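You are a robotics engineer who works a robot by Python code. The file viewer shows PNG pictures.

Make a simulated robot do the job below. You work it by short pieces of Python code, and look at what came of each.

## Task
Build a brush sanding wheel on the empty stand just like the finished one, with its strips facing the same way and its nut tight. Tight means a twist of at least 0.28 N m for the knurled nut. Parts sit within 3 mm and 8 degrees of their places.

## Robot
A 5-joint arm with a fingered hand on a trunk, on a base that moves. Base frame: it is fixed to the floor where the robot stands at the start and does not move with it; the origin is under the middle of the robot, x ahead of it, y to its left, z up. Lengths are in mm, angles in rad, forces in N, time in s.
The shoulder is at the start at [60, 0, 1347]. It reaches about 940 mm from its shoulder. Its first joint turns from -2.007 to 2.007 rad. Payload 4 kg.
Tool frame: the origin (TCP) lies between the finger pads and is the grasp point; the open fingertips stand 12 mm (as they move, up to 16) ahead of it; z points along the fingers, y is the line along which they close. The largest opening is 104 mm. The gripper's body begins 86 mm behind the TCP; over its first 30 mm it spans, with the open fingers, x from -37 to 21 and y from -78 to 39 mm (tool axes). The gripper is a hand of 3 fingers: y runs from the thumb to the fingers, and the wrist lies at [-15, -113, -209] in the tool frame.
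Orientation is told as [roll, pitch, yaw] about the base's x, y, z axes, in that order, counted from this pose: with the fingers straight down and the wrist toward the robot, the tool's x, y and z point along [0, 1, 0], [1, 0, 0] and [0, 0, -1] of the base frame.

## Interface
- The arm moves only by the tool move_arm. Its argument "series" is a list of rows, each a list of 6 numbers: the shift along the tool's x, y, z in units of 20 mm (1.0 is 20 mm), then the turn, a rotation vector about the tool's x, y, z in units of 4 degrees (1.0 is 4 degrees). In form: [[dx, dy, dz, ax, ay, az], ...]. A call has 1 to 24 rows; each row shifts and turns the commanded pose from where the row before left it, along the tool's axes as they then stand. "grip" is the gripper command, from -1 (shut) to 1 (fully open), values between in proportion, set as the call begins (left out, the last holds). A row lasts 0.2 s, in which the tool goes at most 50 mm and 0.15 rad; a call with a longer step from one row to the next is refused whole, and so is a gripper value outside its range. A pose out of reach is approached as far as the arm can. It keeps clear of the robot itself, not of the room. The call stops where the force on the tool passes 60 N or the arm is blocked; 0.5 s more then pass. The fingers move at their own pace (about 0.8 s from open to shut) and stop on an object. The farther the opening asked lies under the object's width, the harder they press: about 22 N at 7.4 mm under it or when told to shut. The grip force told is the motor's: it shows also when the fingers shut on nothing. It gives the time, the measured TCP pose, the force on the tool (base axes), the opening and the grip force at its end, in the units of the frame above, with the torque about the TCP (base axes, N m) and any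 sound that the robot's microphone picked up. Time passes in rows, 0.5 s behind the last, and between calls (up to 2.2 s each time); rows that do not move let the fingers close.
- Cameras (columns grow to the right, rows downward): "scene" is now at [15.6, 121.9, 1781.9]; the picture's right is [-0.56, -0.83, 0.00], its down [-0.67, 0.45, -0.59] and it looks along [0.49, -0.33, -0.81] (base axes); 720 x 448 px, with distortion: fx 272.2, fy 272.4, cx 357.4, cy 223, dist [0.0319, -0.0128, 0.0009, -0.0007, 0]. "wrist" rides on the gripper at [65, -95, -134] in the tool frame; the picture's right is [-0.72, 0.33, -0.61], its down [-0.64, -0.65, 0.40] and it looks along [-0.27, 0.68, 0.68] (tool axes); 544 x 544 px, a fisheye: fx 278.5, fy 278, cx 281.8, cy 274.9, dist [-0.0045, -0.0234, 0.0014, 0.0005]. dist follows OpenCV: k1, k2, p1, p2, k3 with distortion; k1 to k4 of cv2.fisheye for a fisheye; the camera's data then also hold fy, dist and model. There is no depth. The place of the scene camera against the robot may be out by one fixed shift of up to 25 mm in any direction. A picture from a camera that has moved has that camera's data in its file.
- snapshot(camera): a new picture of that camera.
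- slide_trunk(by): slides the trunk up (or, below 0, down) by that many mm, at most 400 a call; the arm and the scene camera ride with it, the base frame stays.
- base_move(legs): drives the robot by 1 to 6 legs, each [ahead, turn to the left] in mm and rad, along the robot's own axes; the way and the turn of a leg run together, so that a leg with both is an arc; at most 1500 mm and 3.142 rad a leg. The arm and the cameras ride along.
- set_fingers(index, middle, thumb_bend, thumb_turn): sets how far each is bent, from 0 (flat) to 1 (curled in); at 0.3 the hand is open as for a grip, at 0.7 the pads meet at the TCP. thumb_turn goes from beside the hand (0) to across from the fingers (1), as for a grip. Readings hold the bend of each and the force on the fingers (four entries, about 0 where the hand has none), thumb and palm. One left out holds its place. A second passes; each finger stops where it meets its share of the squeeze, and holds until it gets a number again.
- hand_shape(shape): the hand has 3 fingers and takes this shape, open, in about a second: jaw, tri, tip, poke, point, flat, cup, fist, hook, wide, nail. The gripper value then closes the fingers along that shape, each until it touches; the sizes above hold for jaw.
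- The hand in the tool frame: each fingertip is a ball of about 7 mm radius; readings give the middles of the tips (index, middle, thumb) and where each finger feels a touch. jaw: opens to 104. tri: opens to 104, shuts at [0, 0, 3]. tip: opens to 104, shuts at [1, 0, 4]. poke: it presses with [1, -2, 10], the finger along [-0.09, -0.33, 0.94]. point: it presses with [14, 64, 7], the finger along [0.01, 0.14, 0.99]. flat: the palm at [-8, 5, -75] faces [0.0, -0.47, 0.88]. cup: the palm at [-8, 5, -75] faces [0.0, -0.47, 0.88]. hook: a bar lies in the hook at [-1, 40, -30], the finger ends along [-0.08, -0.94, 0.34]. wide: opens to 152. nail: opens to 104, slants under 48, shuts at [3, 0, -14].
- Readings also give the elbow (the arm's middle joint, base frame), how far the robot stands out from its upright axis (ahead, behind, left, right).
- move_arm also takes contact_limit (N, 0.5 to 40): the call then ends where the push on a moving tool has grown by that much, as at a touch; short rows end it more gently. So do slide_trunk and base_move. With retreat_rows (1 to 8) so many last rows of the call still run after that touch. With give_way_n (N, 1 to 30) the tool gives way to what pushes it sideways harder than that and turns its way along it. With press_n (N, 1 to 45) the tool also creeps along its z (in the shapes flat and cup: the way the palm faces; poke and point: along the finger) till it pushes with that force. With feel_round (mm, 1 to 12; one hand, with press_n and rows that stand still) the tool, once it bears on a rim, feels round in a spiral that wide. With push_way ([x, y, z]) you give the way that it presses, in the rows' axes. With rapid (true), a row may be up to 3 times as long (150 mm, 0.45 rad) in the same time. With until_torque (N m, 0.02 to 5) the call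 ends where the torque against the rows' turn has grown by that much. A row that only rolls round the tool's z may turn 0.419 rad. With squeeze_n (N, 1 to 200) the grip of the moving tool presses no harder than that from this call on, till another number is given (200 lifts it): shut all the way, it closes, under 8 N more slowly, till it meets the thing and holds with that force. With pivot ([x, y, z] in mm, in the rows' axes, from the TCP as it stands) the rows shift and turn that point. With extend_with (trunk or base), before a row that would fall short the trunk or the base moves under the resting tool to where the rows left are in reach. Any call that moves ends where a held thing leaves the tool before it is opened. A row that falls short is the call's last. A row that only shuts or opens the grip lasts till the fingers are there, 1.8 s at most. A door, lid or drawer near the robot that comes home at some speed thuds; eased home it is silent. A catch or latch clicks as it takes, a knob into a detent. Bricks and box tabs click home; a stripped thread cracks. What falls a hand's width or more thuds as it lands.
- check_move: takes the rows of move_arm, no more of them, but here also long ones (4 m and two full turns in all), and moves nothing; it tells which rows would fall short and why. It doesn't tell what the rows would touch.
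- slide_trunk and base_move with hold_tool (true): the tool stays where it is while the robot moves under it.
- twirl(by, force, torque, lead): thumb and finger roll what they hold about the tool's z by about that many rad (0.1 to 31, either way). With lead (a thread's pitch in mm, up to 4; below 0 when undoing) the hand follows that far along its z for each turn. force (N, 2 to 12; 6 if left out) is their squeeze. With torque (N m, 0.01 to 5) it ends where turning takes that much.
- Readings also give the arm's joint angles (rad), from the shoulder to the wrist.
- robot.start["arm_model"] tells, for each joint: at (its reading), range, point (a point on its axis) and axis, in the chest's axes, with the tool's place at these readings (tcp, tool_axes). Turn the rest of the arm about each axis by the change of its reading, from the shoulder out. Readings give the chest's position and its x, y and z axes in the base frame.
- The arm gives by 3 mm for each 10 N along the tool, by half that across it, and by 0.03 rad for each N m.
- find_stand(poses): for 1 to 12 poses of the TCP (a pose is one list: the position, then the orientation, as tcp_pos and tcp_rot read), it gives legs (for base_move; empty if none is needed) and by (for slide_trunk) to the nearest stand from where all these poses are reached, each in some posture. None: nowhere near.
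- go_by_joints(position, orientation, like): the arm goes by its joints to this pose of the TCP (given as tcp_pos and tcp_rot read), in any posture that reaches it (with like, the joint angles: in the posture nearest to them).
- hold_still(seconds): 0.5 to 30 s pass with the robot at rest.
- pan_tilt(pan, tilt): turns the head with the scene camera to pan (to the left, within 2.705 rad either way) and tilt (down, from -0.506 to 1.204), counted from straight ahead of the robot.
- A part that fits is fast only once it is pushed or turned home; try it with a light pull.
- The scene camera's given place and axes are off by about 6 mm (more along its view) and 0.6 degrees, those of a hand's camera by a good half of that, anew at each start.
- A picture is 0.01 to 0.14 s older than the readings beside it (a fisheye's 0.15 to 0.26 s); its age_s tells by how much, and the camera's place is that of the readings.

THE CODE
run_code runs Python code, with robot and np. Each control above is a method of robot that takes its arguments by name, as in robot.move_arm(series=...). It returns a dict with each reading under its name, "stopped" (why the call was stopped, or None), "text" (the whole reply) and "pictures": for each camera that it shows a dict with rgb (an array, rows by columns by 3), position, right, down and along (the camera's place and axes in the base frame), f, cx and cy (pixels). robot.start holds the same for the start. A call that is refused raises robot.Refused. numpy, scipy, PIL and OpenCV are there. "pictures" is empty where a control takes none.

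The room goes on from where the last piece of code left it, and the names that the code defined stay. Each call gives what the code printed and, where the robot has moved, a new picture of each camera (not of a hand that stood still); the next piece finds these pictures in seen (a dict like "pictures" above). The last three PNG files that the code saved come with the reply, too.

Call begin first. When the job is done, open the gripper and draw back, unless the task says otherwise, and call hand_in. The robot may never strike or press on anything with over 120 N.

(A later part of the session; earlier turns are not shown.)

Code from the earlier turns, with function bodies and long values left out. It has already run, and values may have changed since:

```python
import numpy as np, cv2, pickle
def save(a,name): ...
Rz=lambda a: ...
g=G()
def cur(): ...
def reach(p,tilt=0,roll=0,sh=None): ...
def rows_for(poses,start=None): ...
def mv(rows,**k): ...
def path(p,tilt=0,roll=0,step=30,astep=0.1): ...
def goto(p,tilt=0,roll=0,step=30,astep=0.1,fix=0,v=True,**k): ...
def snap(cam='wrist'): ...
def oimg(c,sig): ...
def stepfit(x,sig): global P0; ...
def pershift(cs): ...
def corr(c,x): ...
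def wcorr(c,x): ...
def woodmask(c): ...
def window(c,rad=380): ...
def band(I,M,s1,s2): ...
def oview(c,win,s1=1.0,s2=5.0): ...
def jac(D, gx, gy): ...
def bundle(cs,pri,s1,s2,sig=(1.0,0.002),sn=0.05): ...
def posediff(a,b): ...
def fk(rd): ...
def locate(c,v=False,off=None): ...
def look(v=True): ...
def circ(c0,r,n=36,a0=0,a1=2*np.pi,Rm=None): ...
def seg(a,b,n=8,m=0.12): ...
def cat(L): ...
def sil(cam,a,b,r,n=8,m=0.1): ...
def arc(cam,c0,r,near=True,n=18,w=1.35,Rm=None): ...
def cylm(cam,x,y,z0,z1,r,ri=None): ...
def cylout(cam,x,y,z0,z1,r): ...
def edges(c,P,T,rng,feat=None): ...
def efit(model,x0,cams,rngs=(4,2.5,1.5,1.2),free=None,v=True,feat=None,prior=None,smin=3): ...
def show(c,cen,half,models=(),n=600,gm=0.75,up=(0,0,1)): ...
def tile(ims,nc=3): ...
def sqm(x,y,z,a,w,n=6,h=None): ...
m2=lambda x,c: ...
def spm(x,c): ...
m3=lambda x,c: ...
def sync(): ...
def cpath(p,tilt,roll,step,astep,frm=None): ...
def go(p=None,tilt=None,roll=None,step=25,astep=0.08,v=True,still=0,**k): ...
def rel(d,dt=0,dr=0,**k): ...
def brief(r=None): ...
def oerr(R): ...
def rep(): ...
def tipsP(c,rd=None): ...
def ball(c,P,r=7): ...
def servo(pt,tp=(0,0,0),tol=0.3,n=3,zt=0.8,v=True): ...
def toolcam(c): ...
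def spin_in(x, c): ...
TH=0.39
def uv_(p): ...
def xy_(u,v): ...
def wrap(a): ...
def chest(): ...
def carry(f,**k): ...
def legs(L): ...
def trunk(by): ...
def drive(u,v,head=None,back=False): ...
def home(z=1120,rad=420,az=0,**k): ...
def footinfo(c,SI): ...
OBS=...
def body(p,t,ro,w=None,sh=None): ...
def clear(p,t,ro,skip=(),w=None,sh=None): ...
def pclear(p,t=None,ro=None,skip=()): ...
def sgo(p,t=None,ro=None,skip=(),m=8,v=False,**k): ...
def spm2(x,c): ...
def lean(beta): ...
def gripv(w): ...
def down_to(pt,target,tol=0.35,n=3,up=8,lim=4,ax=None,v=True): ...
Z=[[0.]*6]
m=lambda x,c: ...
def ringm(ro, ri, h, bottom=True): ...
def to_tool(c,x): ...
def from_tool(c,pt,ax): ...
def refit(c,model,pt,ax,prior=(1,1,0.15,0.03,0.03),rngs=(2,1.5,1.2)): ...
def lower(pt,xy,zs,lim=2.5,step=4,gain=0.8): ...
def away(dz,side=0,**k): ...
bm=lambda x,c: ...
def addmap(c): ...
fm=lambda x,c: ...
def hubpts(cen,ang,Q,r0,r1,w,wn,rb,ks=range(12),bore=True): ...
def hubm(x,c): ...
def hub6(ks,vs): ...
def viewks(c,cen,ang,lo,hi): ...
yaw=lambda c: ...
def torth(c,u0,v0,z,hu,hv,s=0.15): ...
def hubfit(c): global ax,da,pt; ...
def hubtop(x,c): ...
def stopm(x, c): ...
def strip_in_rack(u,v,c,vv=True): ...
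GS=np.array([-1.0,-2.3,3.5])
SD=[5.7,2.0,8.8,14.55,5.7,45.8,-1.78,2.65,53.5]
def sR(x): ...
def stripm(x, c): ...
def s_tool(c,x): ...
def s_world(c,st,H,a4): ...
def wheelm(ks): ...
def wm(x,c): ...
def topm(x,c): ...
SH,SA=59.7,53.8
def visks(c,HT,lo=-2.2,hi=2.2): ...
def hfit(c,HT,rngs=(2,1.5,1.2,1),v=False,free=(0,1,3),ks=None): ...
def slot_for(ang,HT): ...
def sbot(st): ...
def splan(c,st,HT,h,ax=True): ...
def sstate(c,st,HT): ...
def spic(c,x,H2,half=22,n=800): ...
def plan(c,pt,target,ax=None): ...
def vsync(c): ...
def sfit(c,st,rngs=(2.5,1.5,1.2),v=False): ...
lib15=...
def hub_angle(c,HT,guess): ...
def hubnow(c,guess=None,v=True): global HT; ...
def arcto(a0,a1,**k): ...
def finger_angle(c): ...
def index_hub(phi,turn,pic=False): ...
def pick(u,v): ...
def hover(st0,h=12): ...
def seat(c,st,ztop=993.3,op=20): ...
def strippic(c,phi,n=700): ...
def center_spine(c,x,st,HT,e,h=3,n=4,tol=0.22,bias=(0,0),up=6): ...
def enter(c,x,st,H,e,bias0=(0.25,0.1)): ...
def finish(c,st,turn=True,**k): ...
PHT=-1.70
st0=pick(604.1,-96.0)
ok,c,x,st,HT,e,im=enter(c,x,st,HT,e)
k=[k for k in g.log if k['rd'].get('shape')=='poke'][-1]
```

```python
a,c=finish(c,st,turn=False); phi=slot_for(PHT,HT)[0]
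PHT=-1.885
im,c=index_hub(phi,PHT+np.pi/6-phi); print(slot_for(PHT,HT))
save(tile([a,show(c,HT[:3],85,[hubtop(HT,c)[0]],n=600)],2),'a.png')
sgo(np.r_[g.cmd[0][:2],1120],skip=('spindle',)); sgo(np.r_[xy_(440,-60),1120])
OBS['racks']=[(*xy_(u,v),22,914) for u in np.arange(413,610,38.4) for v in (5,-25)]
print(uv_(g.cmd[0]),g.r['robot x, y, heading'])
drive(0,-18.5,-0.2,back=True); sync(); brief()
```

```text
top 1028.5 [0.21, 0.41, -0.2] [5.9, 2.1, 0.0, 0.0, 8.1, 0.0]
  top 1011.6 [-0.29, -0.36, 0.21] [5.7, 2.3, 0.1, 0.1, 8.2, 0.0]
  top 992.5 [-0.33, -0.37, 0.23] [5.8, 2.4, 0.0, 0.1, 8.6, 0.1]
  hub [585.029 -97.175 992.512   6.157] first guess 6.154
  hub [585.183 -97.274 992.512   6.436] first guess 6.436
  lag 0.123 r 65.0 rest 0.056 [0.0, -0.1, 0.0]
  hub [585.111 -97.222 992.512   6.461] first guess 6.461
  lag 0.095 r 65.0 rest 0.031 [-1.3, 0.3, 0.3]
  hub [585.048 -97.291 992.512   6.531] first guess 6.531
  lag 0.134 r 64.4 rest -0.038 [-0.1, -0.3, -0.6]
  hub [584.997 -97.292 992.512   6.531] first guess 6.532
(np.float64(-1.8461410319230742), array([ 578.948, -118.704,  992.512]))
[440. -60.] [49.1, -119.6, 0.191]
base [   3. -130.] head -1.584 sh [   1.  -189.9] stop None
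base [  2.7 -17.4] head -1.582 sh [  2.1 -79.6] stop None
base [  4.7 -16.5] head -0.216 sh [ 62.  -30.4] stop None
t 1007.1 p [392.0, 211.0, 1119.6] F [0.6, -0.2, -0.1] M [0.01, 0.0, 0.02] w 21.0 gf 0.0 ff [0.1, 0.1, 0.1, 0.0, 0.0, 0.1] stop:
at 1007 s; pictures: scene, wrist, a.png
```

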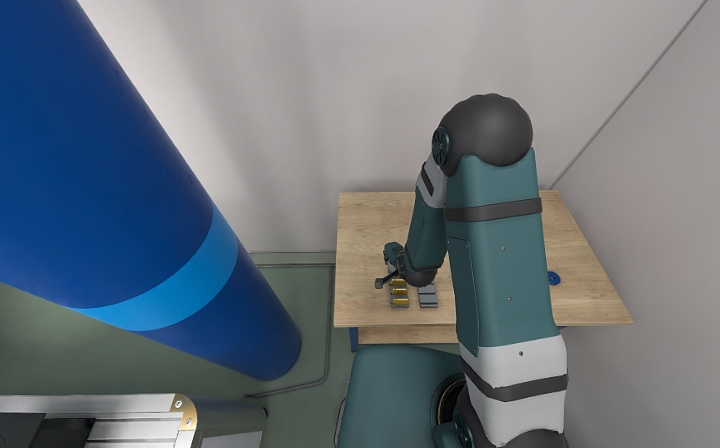

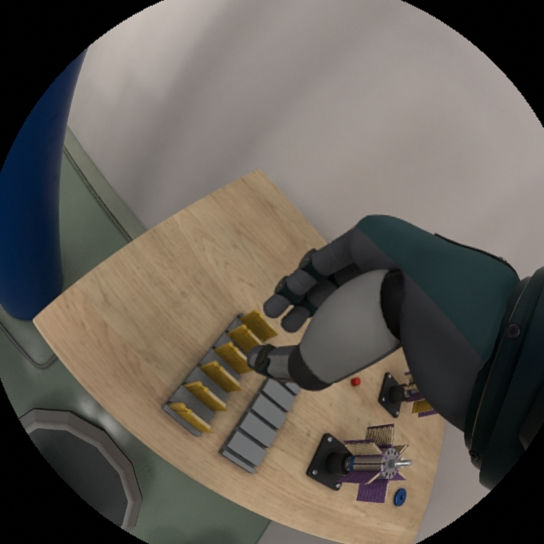

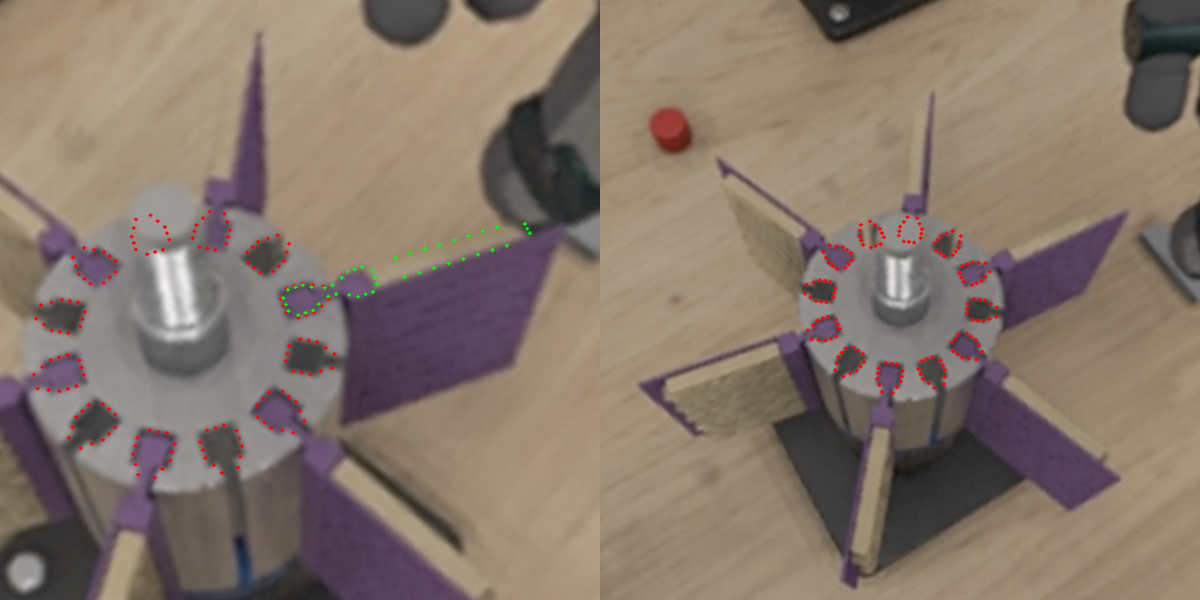

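```python
def pick(u,v):
    mv(Z*1,grip=gripv(22))
    xs=np.r_[xy_(u,v),913.2,TH-np.pi/2,SD]; tgt=xs[:3]+Rz(xs[3])@[30,0,-9]
    sgo(np.r_[g.cmd[0][:2],max(g.cmd[0][2],1075)],0,0,skip=('spindle',)); sgo(np.r_[tgt[:2]+xy_(max(0,450-u),0),1075],0,0,step=35); sgo(tgt+[0,0,40],0,0,step=30); c=look(False); vsync(c)
    c=down_to(GS,tgt+[0,0,20],n=1,ax=np.array([0,0,1.]),v=False,up=6)
    xs=efit(lambda x,c:cat([stopm(x,c)]),xs,[c],free=[0,1],rngs=(2.5,1.5,1.2),v=False); print('  strip at',uv_(xs).round(2),'tool yaw %.3f'%yaw(c),'ncc %.2f'%c['ncc']); g.im=show(c,xs[:3]+Rz(xs[3])@[22,0,-10],45,[stopm(xs,c)[0]],n=600); assert np.abs(uv_(xs)-[u,v]).max()<2
    tgt=xs[:3]+Rz(xs[3])@[30,0,-9]
    e=tgt-(c['vt'][0]+c['vt'][1]@GS); r=rel(e,step=4,contact_limit=3,v=False); assert not r['stopped']
    c=look(False); e=tgt-(c['vt'][0]+c['vt'][1]@GS); print('  err',e.round(2))
    if np.hypot(*e[:2])>1.2: rel(e*0.7,v=False)
    mv(Z*3,grip=gripv(10)); mv(Z*8,grip=-1,squeeze_n=12); brief(); cg=look(False)
    st0=s_tool(cg,np.r_[xs[:3],0,0,xs[3]])
    r=rel((0,0,16),step=4,contact_limit=5,v=False); assert not r['stopped']
    rel((0,0,50),step=20,v=False); sgo(np.r_[xy_(max(u,450),uv_(g.cmd[0])[1]),1105],step=30)
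    return st0
st0=pick(413.0,14.5)
c,x,st,HT,e,im0=hover(st0)
save(g.im,'a.png'); save(tile([im0,spic(c,x,HT,35,700)],2),'b.png')
```

```text
strip at [413.    13.65] tool yaw 0.387 ncc 0.98
  err [ 0.55 -0.24  1.16]
t 1019.1 p [391.8, 143.1, 907.6] F [0.4, 0.1, 0.5] M [0.01, -0.01, -0.01] w 7.7 gf 12.1 ff [5.8, 2.3, 0.0, 0.0, 7.8, 0.0] stop:  mean force: [0.38, 0.21, -0.06] touch: [[6.1, 3.3, 3.4], [-11.0, 2.6, 2.8], [-0.3, -3.3, 1.3]]
fit [ 580.134 -119.686 1108.314   -0.012    0.052   -1.839   59.7     53.8  ] med 0.21 in 0.80 n 84
  in hand [28.99 -3.59 -6.75] [ 0.023  0.049 -0.999] [-0.999  0.031 -0.022]
  plan [ -1.798   1.24  -22.691   0.047   0.042] dyaw -0.027
  spine-slot rad,tan,h [ 0.24  0.68 11.51] yaw -0.027 lean -0.002 -0.003 hub [585.025 -97.335 992.512   6.532] in hand [29.09 -3.96 -6.77] ncc 0.98
at 1032 s; pictures: scene, wrist, a.png, b.png
```

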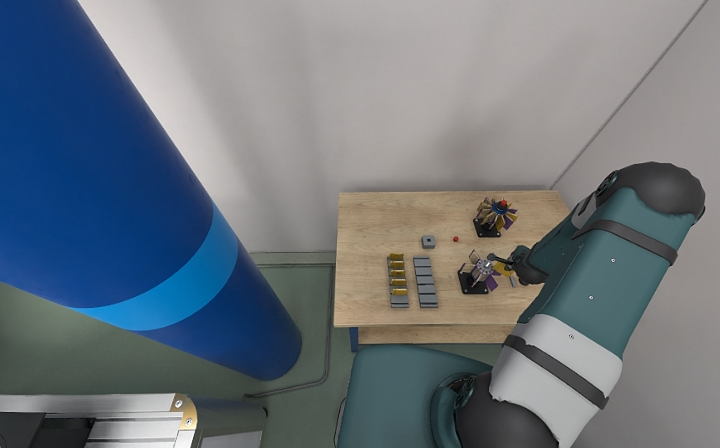

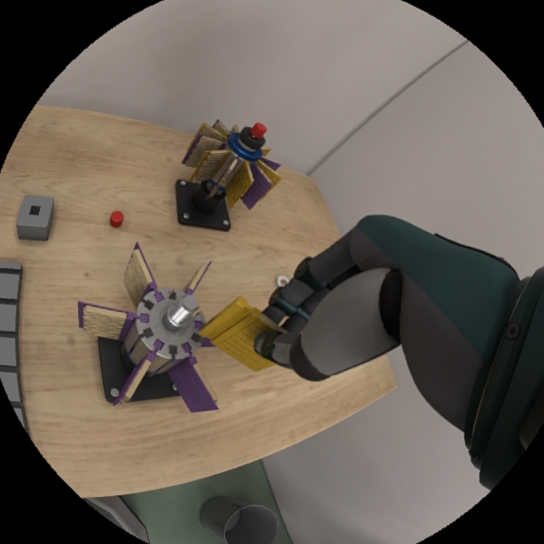

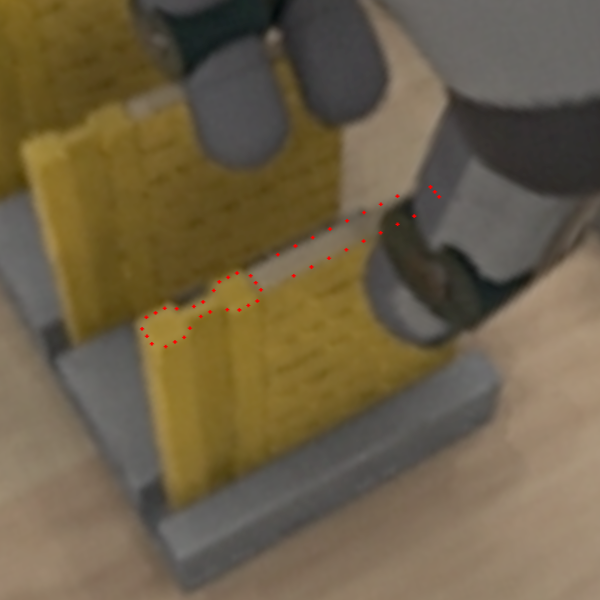

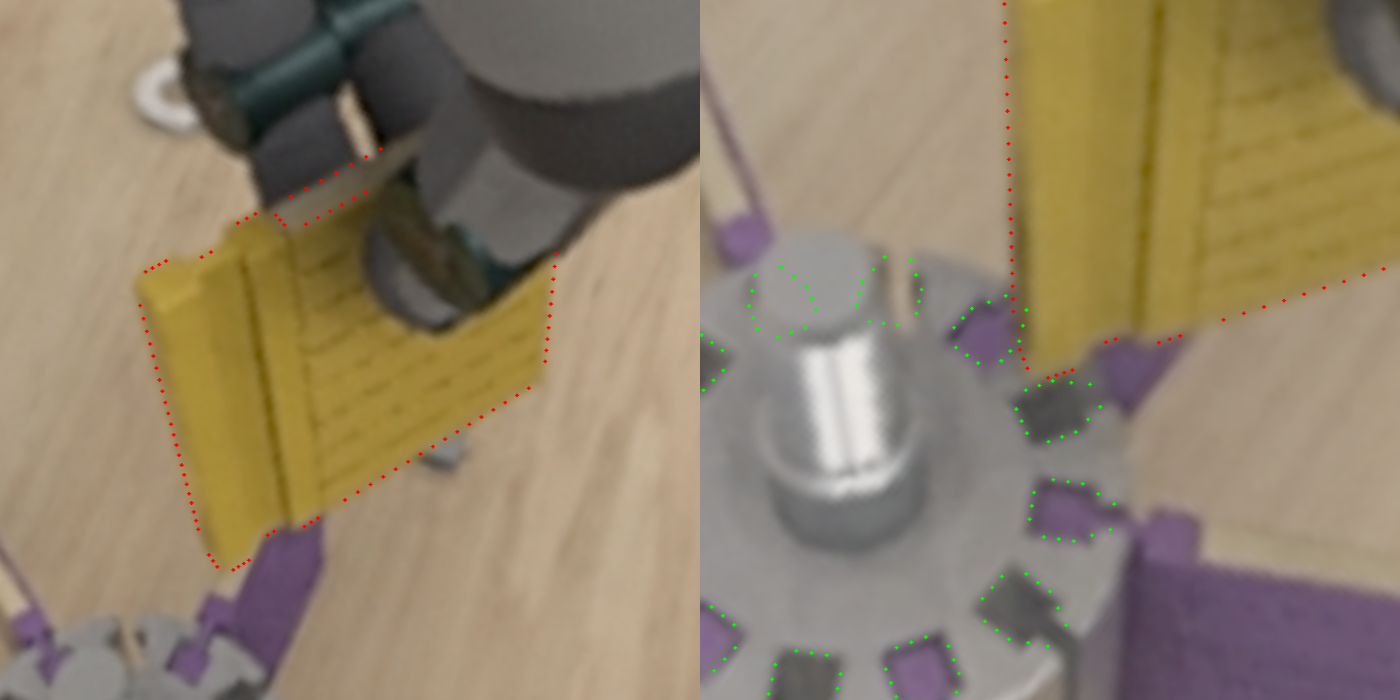

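```python
ok,c,x,st,HT,e,im=enter(c,x,st,HT,e); save(im,'a.png'); print(ok)
def seat(c,st,ztop=1006,op=16):
    for zz in (1030,ztop):
        z=(c['vt'][0]+c['vt'][1]@st[0])[2]
        r=rel((0,0,zz-z),step=3,contact_limit=2.5,v=False,still=2); c=look(False); print('  top %.1f'%(c['vt'][0]+c['vt'][1]@st[0])[2],r.get('mean force'),r['finger forces'])
        if r['stopped']: return False,c
    mv(Z*4,grip=gripv(op)); brief(); rel((0,0,20),step=6,v=False,contact_limit=4); rel((0,0,27),step=15,v=False); c=look(False); vsync(c); hubnow(c)
    return True,c
if ok:
    a,c=finish(c,st,turn=False); save(strippic(c,PHT,900),'b.png')
```

```text
spine-slot rad,tan,h [-0.29  0.68  3.07] yaw -0.023 lean 0.005 -0.005 hub [585.    -97.388 992.512   6.53 ] in hand [28.91 -3.88 -6.77] ncc 0.99
  spine-slot rad,tan,h [0.08 0.18 3.19] yaw -0.022 lean 0.006 -0.004 hub [585.007 -97.398 992.512   6.53 ] in hand [28.95 -3.93 -6.77] ncc 0.99
t 1037.5 p [573.1, -147.4, 1039.5] F [-0.8, 0.3, -0.1] M [-0.02, 0.01, 0.0] w 6.4 gf 12.2 ff [6.8, 2.7, 0.1, 0.0, 9.6, 0.0] stop:  mean force: [-0.02, 0.2, 0.01] touch: [[5.9, 2.3, 2.8], [-10.8, 2.9, 2.1], [0.9, -2.8, 2.6]]
  depth 4.9 in hand [28.72 -3.62 -6.76] [ 0.005  0.054 -0.999] [ 0.018  0.051 -0.999]
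True
  top 1030.0 [-0.22, 0.26, -0.27] [6.7, 2.8, 0.0, 0.0, 9.7, 0.0]
  top 1005.9 [-0.26, 0.01, 0.11] [6.6, 2.8, 0.1, 0.0, 9.7, 0.0]
t 1044.7 p [575.4, -147.4, 997.6] F [0.1, 1.1, -0.2] M [-0.02, -0.01, -0.01] w 14.6 gf 0.1 ff [0.0, 0.0, 0.0, 0.0, 0.0, 0.1] stop:  mean force: [-0.04, 0.0, 0.1]
  hub [584.986 -97.44  992.512   6.54 ] first guess 6.538
at 1047 s; pictures: scene, wrist, a.png, b.png
```

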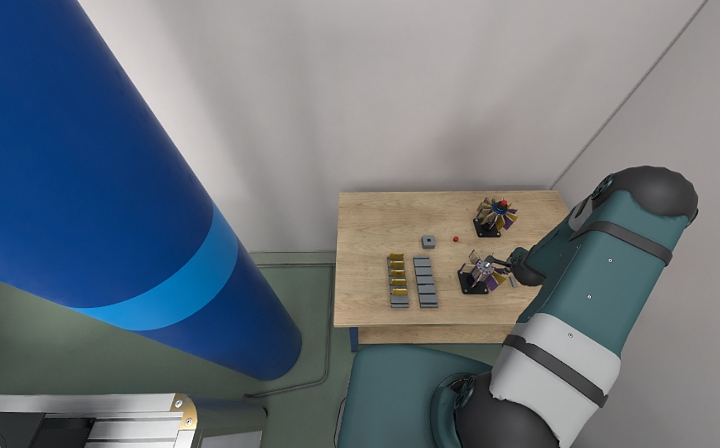

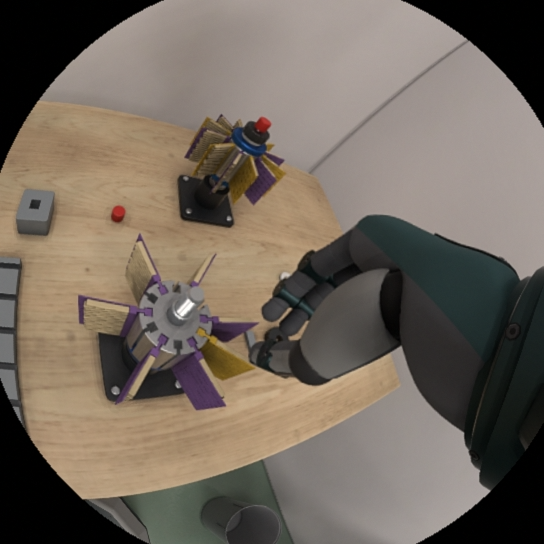

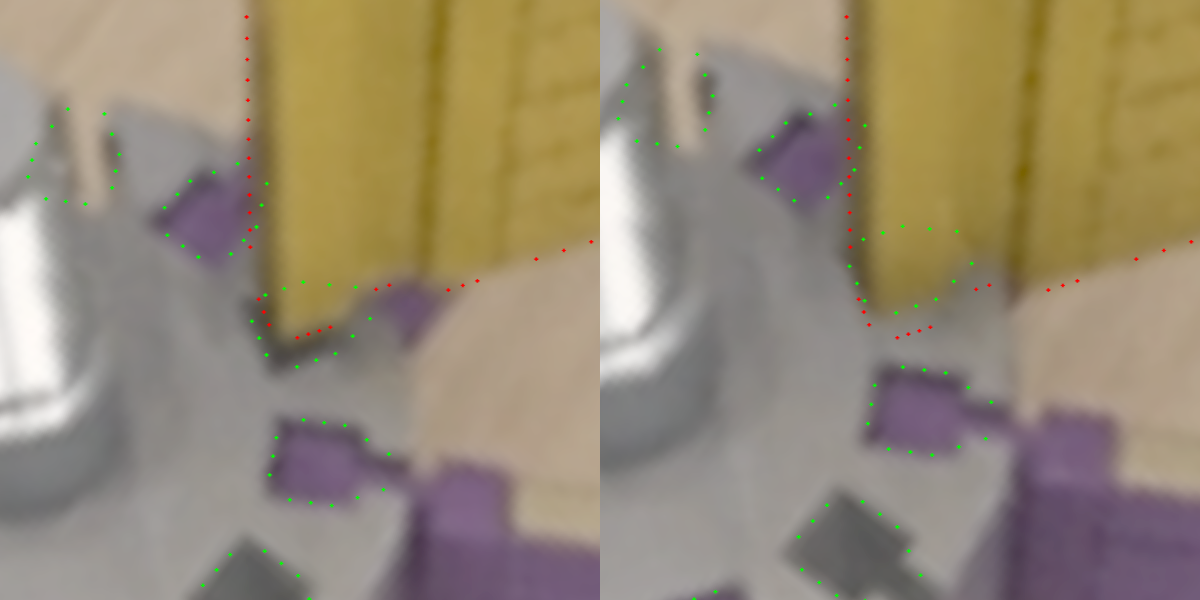

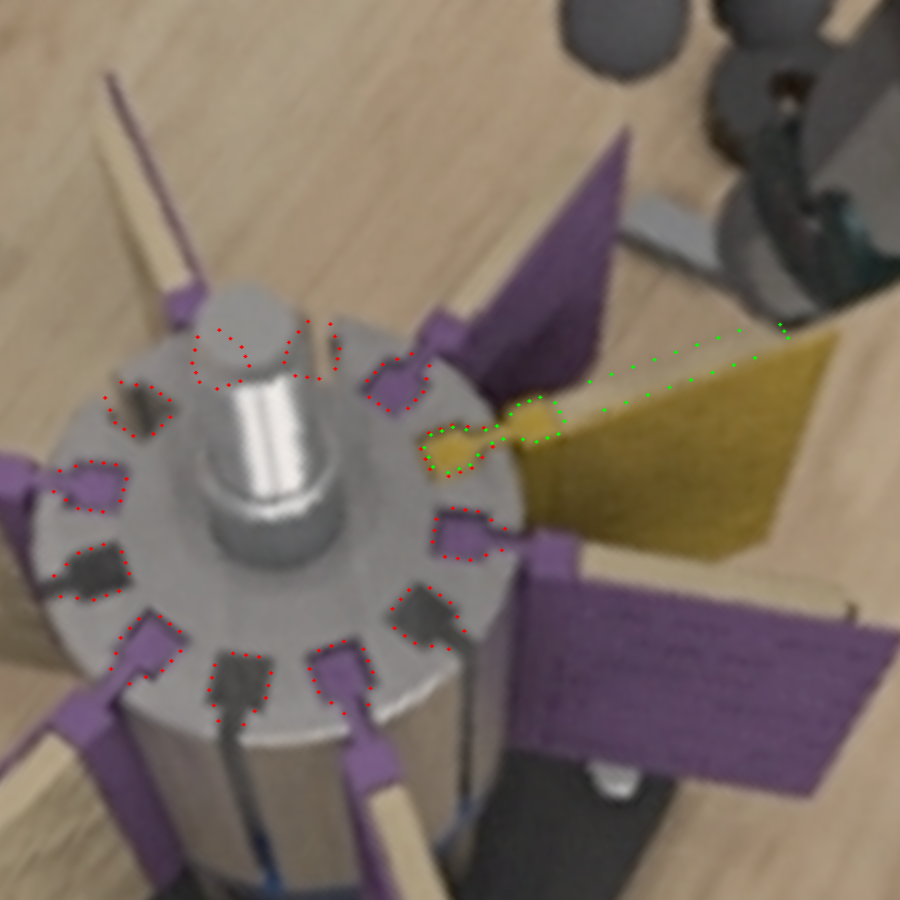

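```python
lib15=lib15.replace("a=phi-0.29","a=phi-0.27").replace("if rest<0.012: break","if rest<0.02: break").replace("rest*0.9","rest*0.75"); exec(lib15); g.lag=0.10; open('lib15.py','w').write(lib15)
PHT=-1.88; phi=slot_for(PHT,HT)[0]
im,c=index_hub(phi,PHT+np.pi/3-phi); save(tile([im,show(c,HT[:3],85,[hubtop(HT,c)[0]],n=700)],2),'a.png')
st0=pick(451.3,14.0)
c,x,st,HT,e,im0=hover(st0)
ok,c,x,st,HT,e,im=enter(c,x,st,HT,e); save(im,'b.png'); print(ok)
```

```text
hub [584.985 -97.216 992.512   7.521] first guess 7.517
  lag 0.124 r 64.3 rest 0.024 [0.0, 0.4, -0.1]
  hub [584.994 -97.264 992.512   7.536] first guess 7.534
  lag 0.126 r 64.4 rest 0.009 [-0.4, -0.1, 0.0]
  hub [584.803 -97.229 992.512   7.527] first guess 7.533
  strip at [451.03  14.12] tool yaw 0.389 ncc 0.98
  err [1.14 0.04 1.13]
t 1078.7 p [426.2, 155.7, 907.6] F [-0.1, 0.8, 0.6] M [0.0, -0.04, 0.03] w 0.5 gf 11.8 ff [7.5, 4.2, 0.0, 0.1, 11.0, 0.0] stop:  mean force: [0.46, 0.19, 0.23] touch: [[6.0, 2.6, 4.8], [-11.9, 3.8, 4.2], [0.6, -3.0, 3.0]]
fit [ 575.707 -123.966 1107.154    0.013    0.014   -1.906   59.7     53.8  ] med 0.14 in 0.92 n 85
  in hand [28.04 -1.68 -6.58] [-0.008  0.014 -1.   ] [-1.    -0.022  0.007]
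  plan [  2.692   5.419 -20.673   0.017  -0.014] dyaw 0.015
  spine-slot rad,tan,h [ 0.16 -0.36 12.17] yaw 0.020 lean 0.000 -0.000 hub [584.934 -97.292 992.512   7.527] in hand [28.07 -1.8  -6.58] ncc 0.99
  spine-slot rad,tan,h [0.57 1.69 3.22] yaw 0.001 lean -0.006 -0.005 hub [584.957 -97.313 992.512   7.525] in hand [28.37 -1.34 -6.57] ncc 0.99
  spine-slot rad,tan,h [-0.33  0.14  2.85] yaw 0.009 lean 0.001 0.004 hub [584.972 -97.296 992.512   7.525] in hand [28.04 -1.29 -6.57] ncc 0.99
  spine-slot rad,tan,h [ 0.63 -0.    2.12] yaw 0.008 lean -0.003 0.005 hub [584.938 -97.339 992.512   7.525] in hand [28.24 -1.34 -6.57] ncc 0.99
t 1099.0 p [571.2, -145.8, 1043.2] F [-0.4, 1.3, 0.0] M [0.02, 0.03, -0.04] w 0.6 gf 12.2 ff [7.4, 3.9, 0.1, 0.1, 11.3, 0.0] stop:  mean force: [-0.11, 0.0, 0.21] touch: [[5.0, 2.8, 3.7], [-11.1, 1.7, 3.8], [0.4, -2.2, 3.5]]
  depth 3.3 in hand [28.08 -1.06 -6.57] [-0.014  0.025 -1.   ] [-0.004  0.022 -1.   ]
True
at 1100 s; pictures: scene, wrist, a.png, b.png
```

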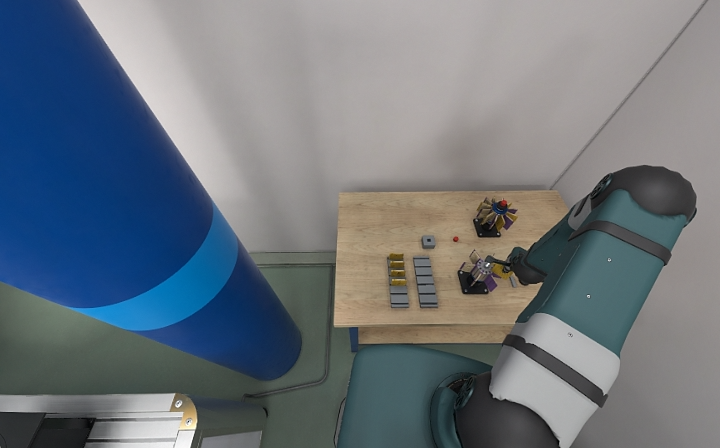

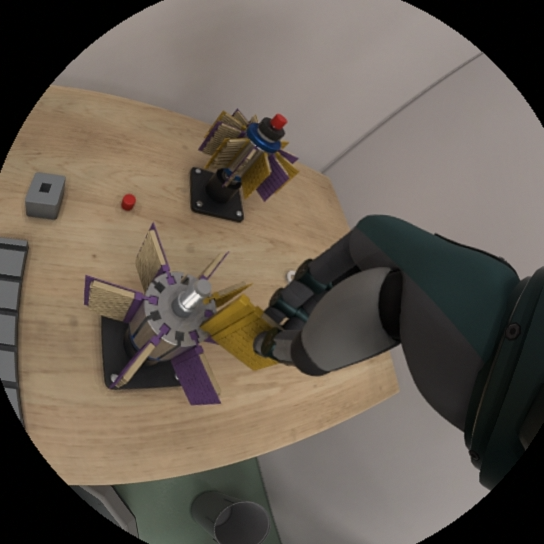

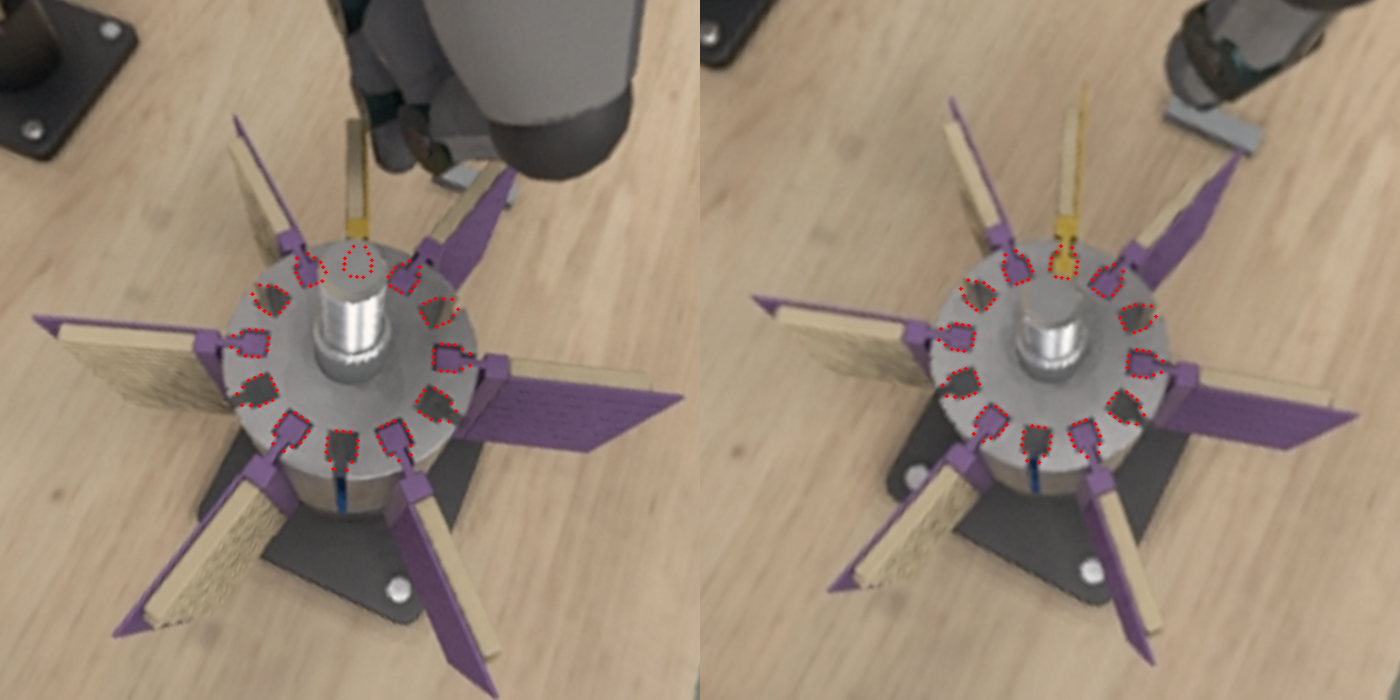

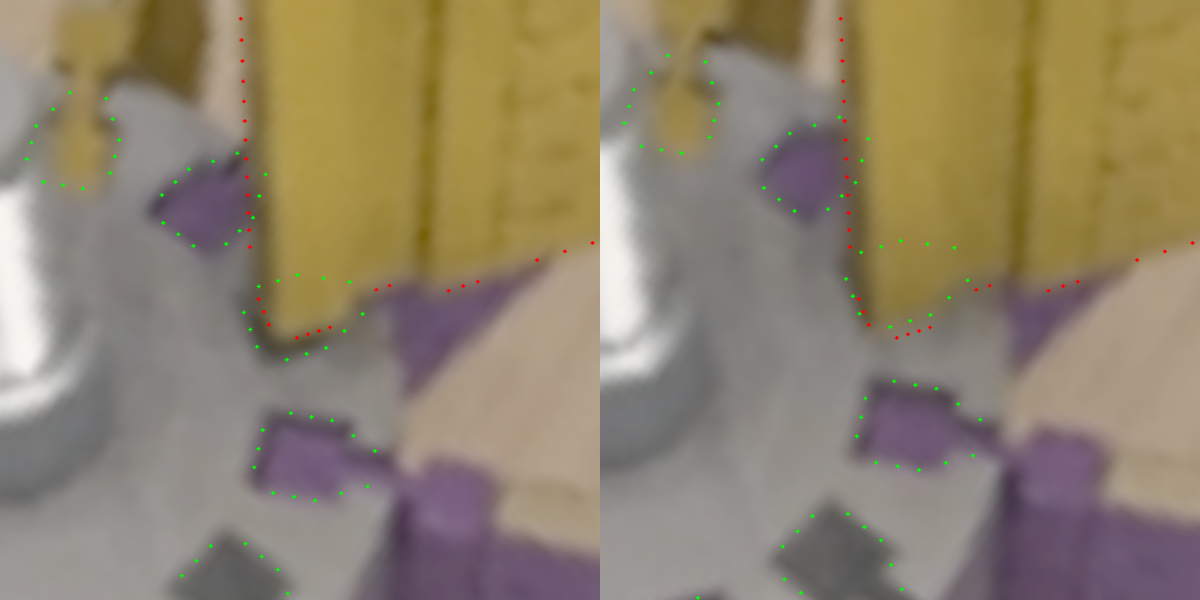

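```python
def confirm(c,st):
    r=rel((0,0,-6),step=1.5,contact_limit=1.5,still=3,v=False); c=look(False); x2,st2=sfit(c,st); print('  confirm',r.get('mean force'),st2[0].round(2),st[0].round(2))
    assert not r['stopped'] and r['mean force'][2]<1.0
    return c
PHT=-1.87
c=confirm(c,st); im,c=finish(c,st); save(im,'a.png')
st0=pick(489.5,14.2)
c,x,st,HT,e,im0=hover(st0)
ok,c,x,st,HT,e,im=enter(c,x,st,HT,e); save(im,'b.png'); print(ok)
```

```text
confirm [0.17, 0.13, 0.24] [28.16 -1.19 -6.57] [28.24 -1.34 -6.57]
  top 1029.6 [-0.02, 0.29, -0.09] [7.2, 4.2, 0.1, 0.0, 11.5, 0.1]
  top 1005.6 [-0.15, 0.27, -0.4] [6.9, 3.9, 0.1, 0.0, 11.2, 0.0]
t 1108.0 p [573.4, -146.3, 999.3] F [-0.3, 0.6, -0.3] M [0.01, 0.01, -0.05] w 14.7 gf 0.1 ff [0.1, 0.0, 0.1, 0.0, 0.1, 0.0] stop:  mean force: [0.01, -0.02, 0.04]
  hub [584.713 -97.657 992.512   7.527] first guess 7.536
  hub [584.989 -97.266 992.512   8.584] first guess 8.573
  lag 0.140 r 64.2 rest 0.018 [0.2, 0.0, 0.4]
  hub [584.804 -97.36  992.512   8.578] first guess 8.587
  strip at [489.27  14.18] tool yaw 0.386 ncc 0.98
  err [-0.11  0.1   0.97]
t 1140.8 p [462.4, 170.9, 907.8] F [0.4, 0.2, -0.5] M [0.01, -0.03, 0.0] w 1.5 gf 12.3 ff [7.8, 3.4, 0.0, 0.0, 11.2, 0.1] stop:  mean force: [0.29, 0.0, 0.26] touch: [[6.1, 2.6, 3.4], [-11.2, 2.5, 3.0], [0.3, -2.1, 2.7]]
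fit [ 577.513 -122.272 1111.376   -0.002    0.031   -1.869   59.7     53.8  ] med 0.17 in 0.86 n 85
  in hand [27.93 -1.88 -6.66] [ 0.01   0.038 -0.999] [-1.     0.008 -0.01 ]
  plan [  0.224   3.875 -25.409   0.029   0.017] dyaw 0.018
  spine-slot rad,tan,h [-0.56  0.56 12.23] yaw 0.019 lean 0.008 0.008 hub [585.003 -97.386 992.512   8.578] in hand [27.77 -1.85 -6.66] ncc 0.99
  spine-slot rad,tan,h [ 0.85 -0.67  2.21] yaw 0.010 lean 0.002 0.006 hub [584.989 -97.37  992.512   8.58 ] in hand [27.96 -1.81 -6.66] ncc 0.99
  spine-slot rad,tan,h [-0.12 -0.33  2.77] yaw 0.009 lean 0.005 0.006 hub [585.033 -97.408 992.512   8.58 ] in hand [27.91 -1.75 -6.65] ncc 0.99
t 1159.9 p [572.2, -146.7, 1041.8] F [-0.2, 0.1, 1.0] M [-0.01, 0.0, -0.04] w 1.2 gf 11.8 ff [7.3, 3.8, 0.0, 0.0, 11.2, 0.0] stop:  mean force: [0.52, -0.06, -0.15] touch: [[6.4, 3.2, 3.9], [-10.7, 3.3, 2.7], [1.0, -3.7, 2.4]]
  depth 4.7 in hand [27.9  -1.78 -6.66] [ 0.007  0.049 -0.999] [ 0.008  0.04  -0.999]
True
at 1160 s; pictures: scene, wrist, a.png, b.png
```

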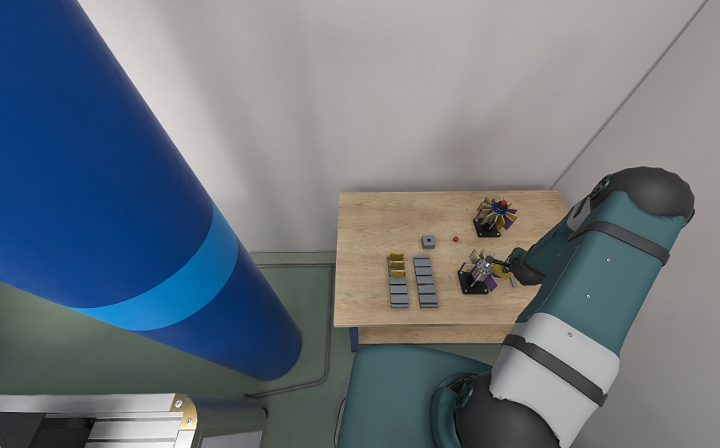

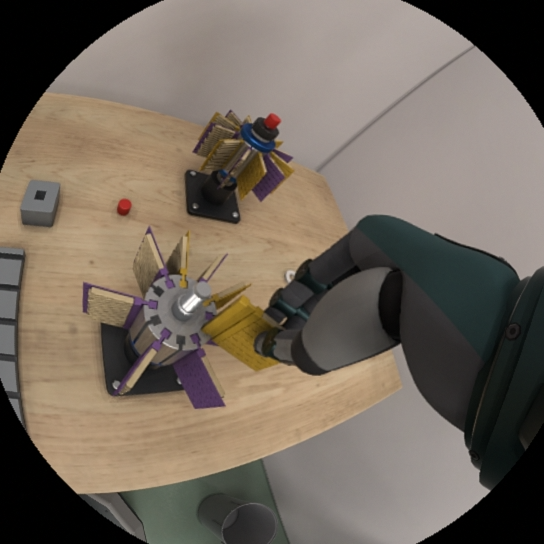

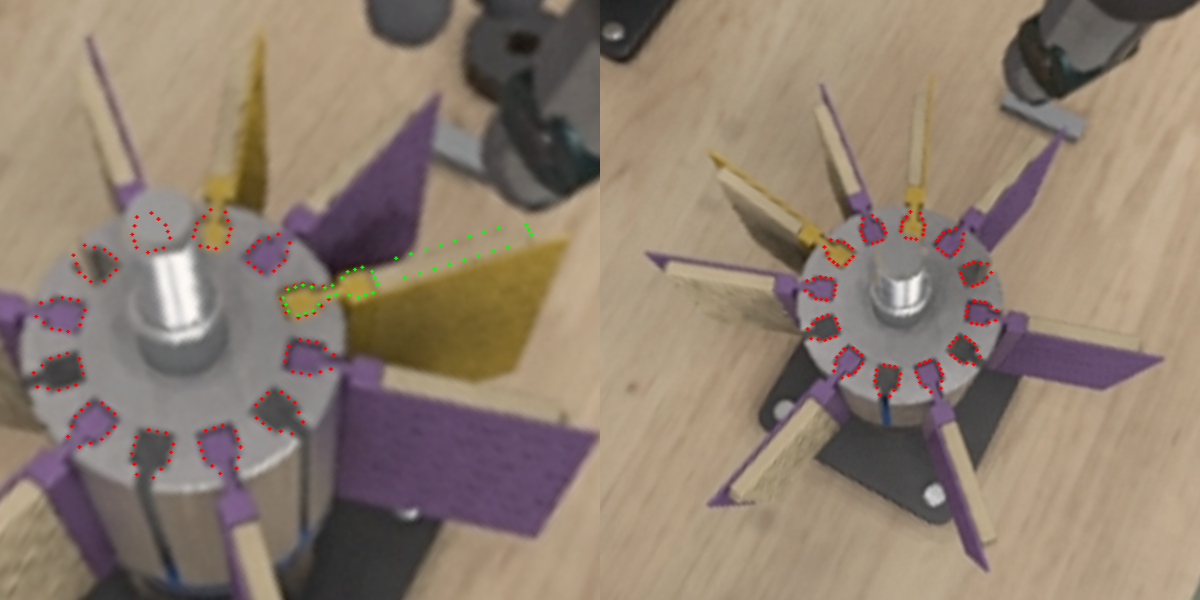

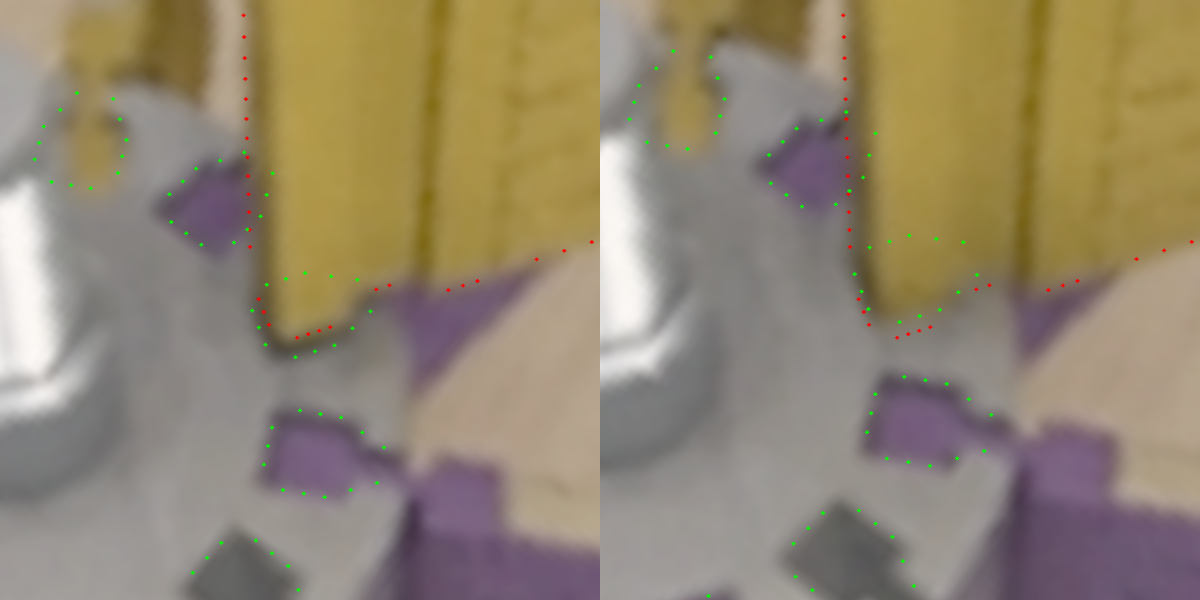

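```python
c=confirm(c,st); im,c=finish(c,st); save(im,'a.png')
st0=pick(527.6,14.3)
c,x,st,HT,e,im0=hover(st0)
ok,c,x,st,HT,e,im=enter(c,x,st,HT,e); save(im,'b.png'); print(ok)
```

```text
confirm [0.23, -0.19, -0.21] [27.98 -1.91 -6.66] [27.91 -1.75 -6.65]
  top 1030.1 [0.24, 0.35, -0.34] [7.1, 3.3, 0.1, 0.1, 10.5, 0.0]
  top 1006.7 [-0.37, -0.22, -0.84] [7.2, 3.4, 0.0, 0.1, 10.4, 0.0]
t 1168.9 p [572.0, -146.2, 1000.2] F [-0.3, 0.1, 0.1] M [-0.02, -0.01, -0.02] w 14.4 gf 0.0 ff [0.0, 0.1, 0.0, 0.1, 0.1, 0.0] stop:  mean force: [-0.02, 0.13, 0.26]
  hub [584.918 -97.284 992.512   8.591] first guess 8.590
  hub [585.081 -97.282 992.512   9.6  ] first guess 9.594
  lag 0.109 r 64.3 rest 0.050 [-1.5, -0.1, 0.2]
  hub [584.89  -97.171 992.512   9.635] first guess 9.640
  lag 0.108 r 63.9 rest 0.014 [-0.7, 0.6, -0.6]
  hub [584.85  -97.22  992.512   9.636] first guess 9.640
  strip at [527.52  14.36] tool yaw 0.385 ncc 0.99
  err [-0.67  0.65 -0.3 ]
t 1202.2 p [496.1, 184.6, 908.5] F [-0.3, 0.7, -0.4] M [0.0, 0.01, 0.0] w 7.9 gf 12.3 ff [5.5, 3.3, 0.1, 0.0, 8.8, 0.0] stop:  mean force: [0.29, 0.12, 0.01] touch: [[5.6, 3.9, 3.3], [-10.3, 4.0, 3.0], [1.0, -1.8, 2.5]]
fit [ 578.854 -121.661 1110.282    0.031    0.051   -1.899   59.7     53.8  ] med 0.14 in 0.88 n 85
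  in hand [28.95 -0.17 -5.61] [-0.015  0.057 -0.998] [-1.    -0.022  0.014]
  plan [  0.11    2.906 -23.632   0.059  -0.022] dyaw 0.009
  spine-slot rad,tan,h [ 0.7  -2.39 12.2 ] yaw -0.003 lean 0.008 0.031 hub [585.002 -97.317 992.512   9.635] in hand [29.11 -0.12 -5.61] ncc 0.99
  spine-slot rad,tan,h [-1.57  0.38  3.05] yaw -0.002 lean 0.008 0.032 hub [584.94  -97.387 992.512   9.633] in hand [29.41 -0.05 -5.61] ncc 0.99
  spine-slot rad,tan,h [0.6  0.06 2.75] yaw 0.002 lean 0.008 0.031 hub [584.932 -97.363 992.512   9.631] in hand [29.04 -0.15 -5.61] ncc 0.99
t 1220.8 p [571.8, -146.9, 1042.5] F [0.1, 0.8, 0.0] M [0.03, 0.02, 0.01] w 3.9 gf 11.9 ff [6.2, 3.7, 0.0, 0.0, 10.0, 0.0] stop:  mean force: [0.15, 0.1, -0.24] touch: [[5.9, 3.9, 2.9], [-11.1, 3.4, 2.6], [-0.2, -2.2, 2.9]]
  depth 4.4 in hand [28.62  0.92 -5.53] [-0.04   0.101 -0.994] [-0.016  0.092 -0.996]
True
at 1221 s; pictures: scene, wrist, a.png, b.png
```

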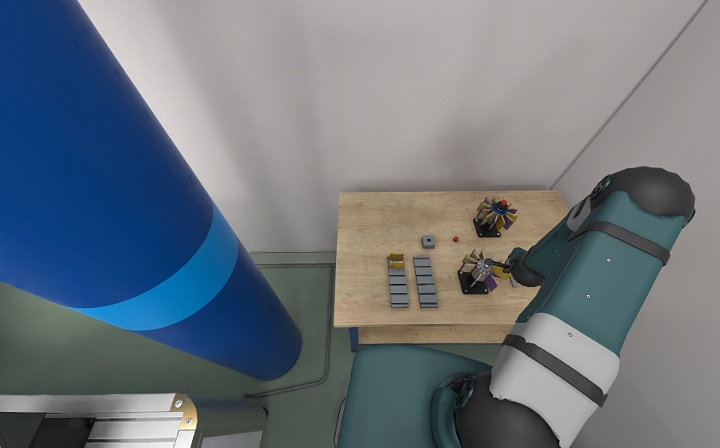

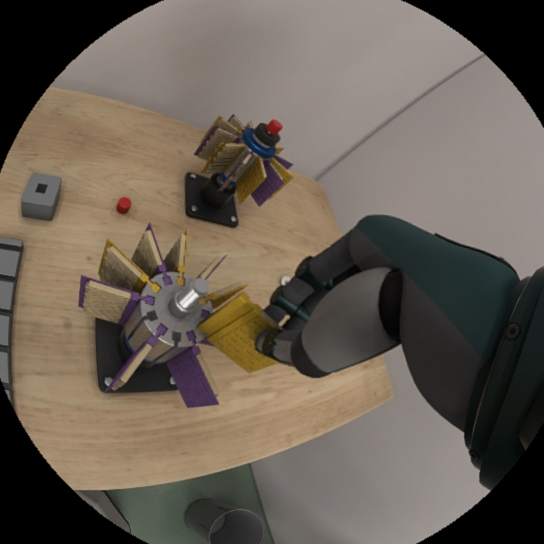

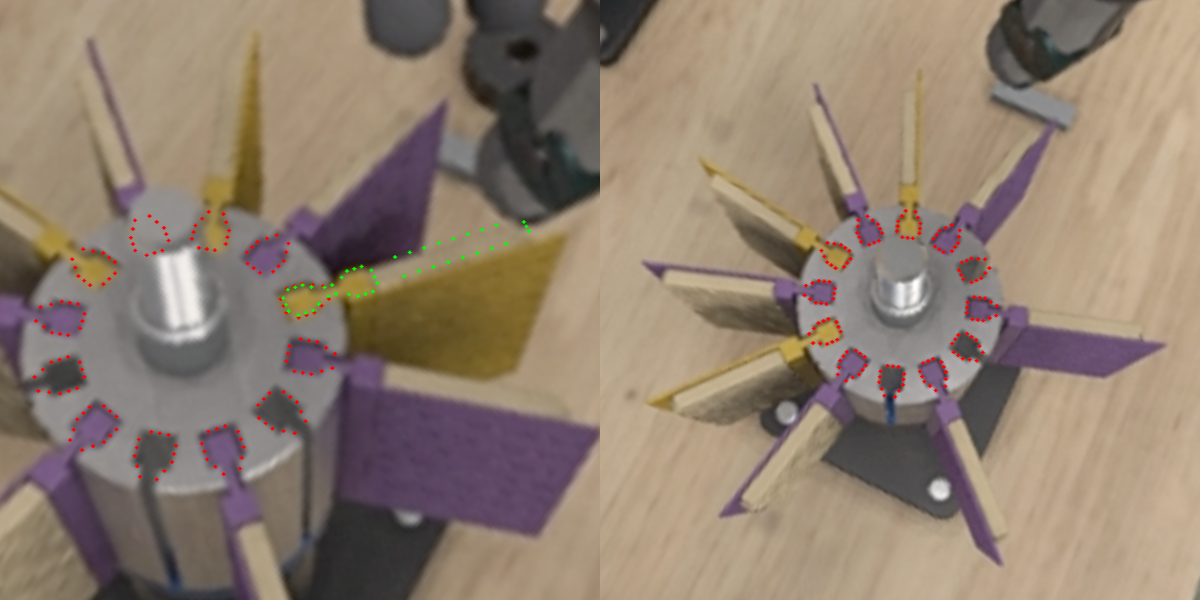

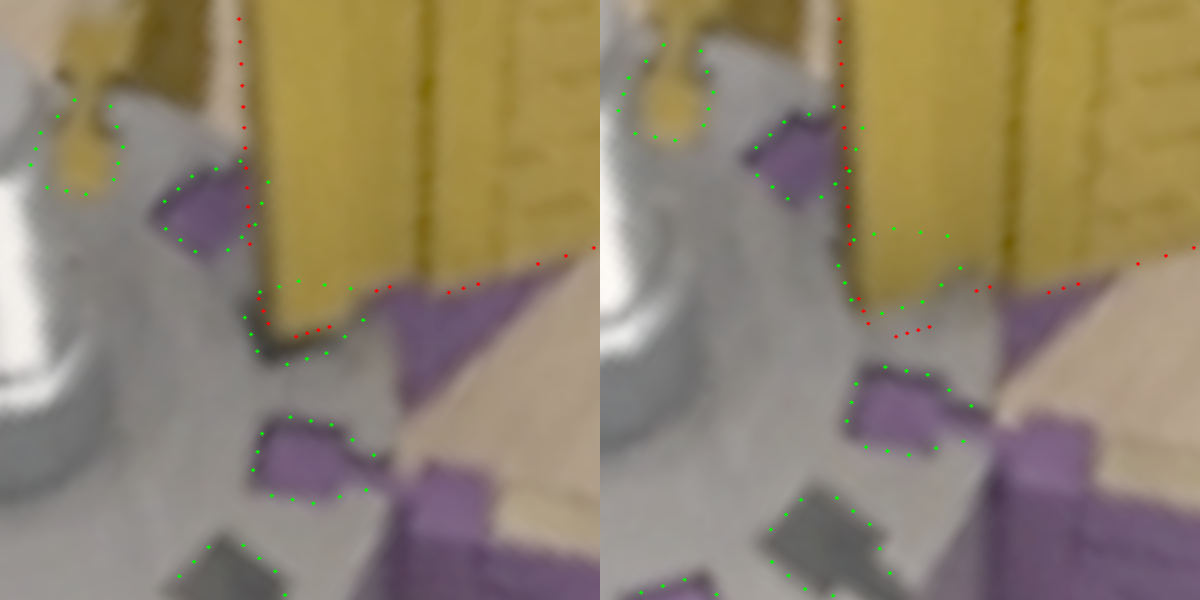

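```python
c=confirm(c,st); im,c=finish(c,st); save(im,'a.png')
st0=pick(565.8,14.4)
c,x,st,HT,e,im0=hover(st0)
ok,c,x,st,HT,e,im=enter(c,x,st,HT,e); save(im,'b.png'); print(ok)
```

```text
confirm [0.12, 0.56, -0.08] [28.66  0.76 -5.54] [29.04 -0.15 -5.61]
  top 1030.8 [0.36, -0.17, 0.29] [6.1, 3.9, 0.0, 0.0, 10.1, 0.0]
  top 1006.1 [-0.68, 0.53, 0.28] [6.0, 4.3, 0.0, 0.0, 10.7, 0.0]
t 1229.8 p [571.5, -146.6, 1000.7] F [0.0, 0.6, 0.4] M [0.03, -0.01, -0.04] w 15.3 gf 0.0 ff [0.1, 0.0, 0.0, 0.0, 0.0, 0.0] stop:  mean force: [-0.11, 0.25, 0.07]
  hub [584.752 -97.681 992.512   9.642] first guess 9.655
  hub [584.978 -97.327 992.512  10.668] first guess 10.661
  lag 0.145 r 61.7 rest 0.029 [0.0, 0.2, -0.3]
  hub [584.98  -97.294 992.512  10.666] first guess 10.667
  lag 0.128 r 62.0 rest 0.030 [0.2, -0.7, 0.4]
  hub [584.995 -97.265 992.512  10.701] first guess 10.699
  lag 0.126 r 61.5 rest -0.004 [-0.4, 0.1, 0.3]
  hub [584.79  -97.391 992.512  10.694] first guess 10.699
  strip at [565.8   14.52] tool yaw 0.392 ncc 0.99
  err [ 0.04  0.71 -0.28]
t 1264.1 p [531.7, 200.2, 909.0] F [0.0, -0.4, 0.6] M [0.02, -0.01, 0.04] w 0.7 gf 11.8 ff [7.8, 4.2, 0.1, 0.0, 11.7, 0.1] stop:  mean force: [-0.03, 0.05, 0.22] touch: [[4.8, 2.2, 3.8], [-9.4, 2.8, 3.9], [-0.7, -2.9, 3.4]]
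fit [ 573.981 -123.915 1107.217    0.021    0.043   -1.864   59.7     53.8  ] med 0.12 in 0.92 n 85
  in hand [28.72 -1.62 -5.49] [-0.012  0.048 -0.999] [-1.     0.013  0.013]
  plan [  5.017   5.028 -20.723   0.048  -0.01 ] dyaw 0.029
  spine-slot rad,tan,h [-0.82 -0.76 11.4 ] yaw 0.015 lean -0.003 -0.005 hub [585.203 -97.533 992.512  10.69 ] in hand [29.02 -1.43 -5.48] ncc 0.99
  spine-slot rad,tan,h [ 0.09 -0.34  3.54] yaw 0.033 lean 0.002 -0.007 hub [585.055 -97.52  992.512  10.687] in hand [28.69 -1.71 -5.49] ncc 0.99
t 1281.1 p [570.9, -146.6, 1045.7] F [-0.6, 0.3, 0.8] M [0.02, -0.01, 0.05] w 0.7 gf 12.1 ff [7.5, 3.8, 0.1, 0.1, 11.3, 0.0] stop: stopped in row 7: the force on the tool changed by as much as was aske touch: [[5.6, 2.6, 3.4], [-11.6, 3.7, 3.9], [-0.2, -2.7, 2.5]]
  depth 1.7 in hand [28.16 -1.3  -5.47] [-0.034  0.039 -0.999] [-0.016  0.038 -0.999]
False
at 1282 s; pictures: scene, wrist, a.png, b.png
```

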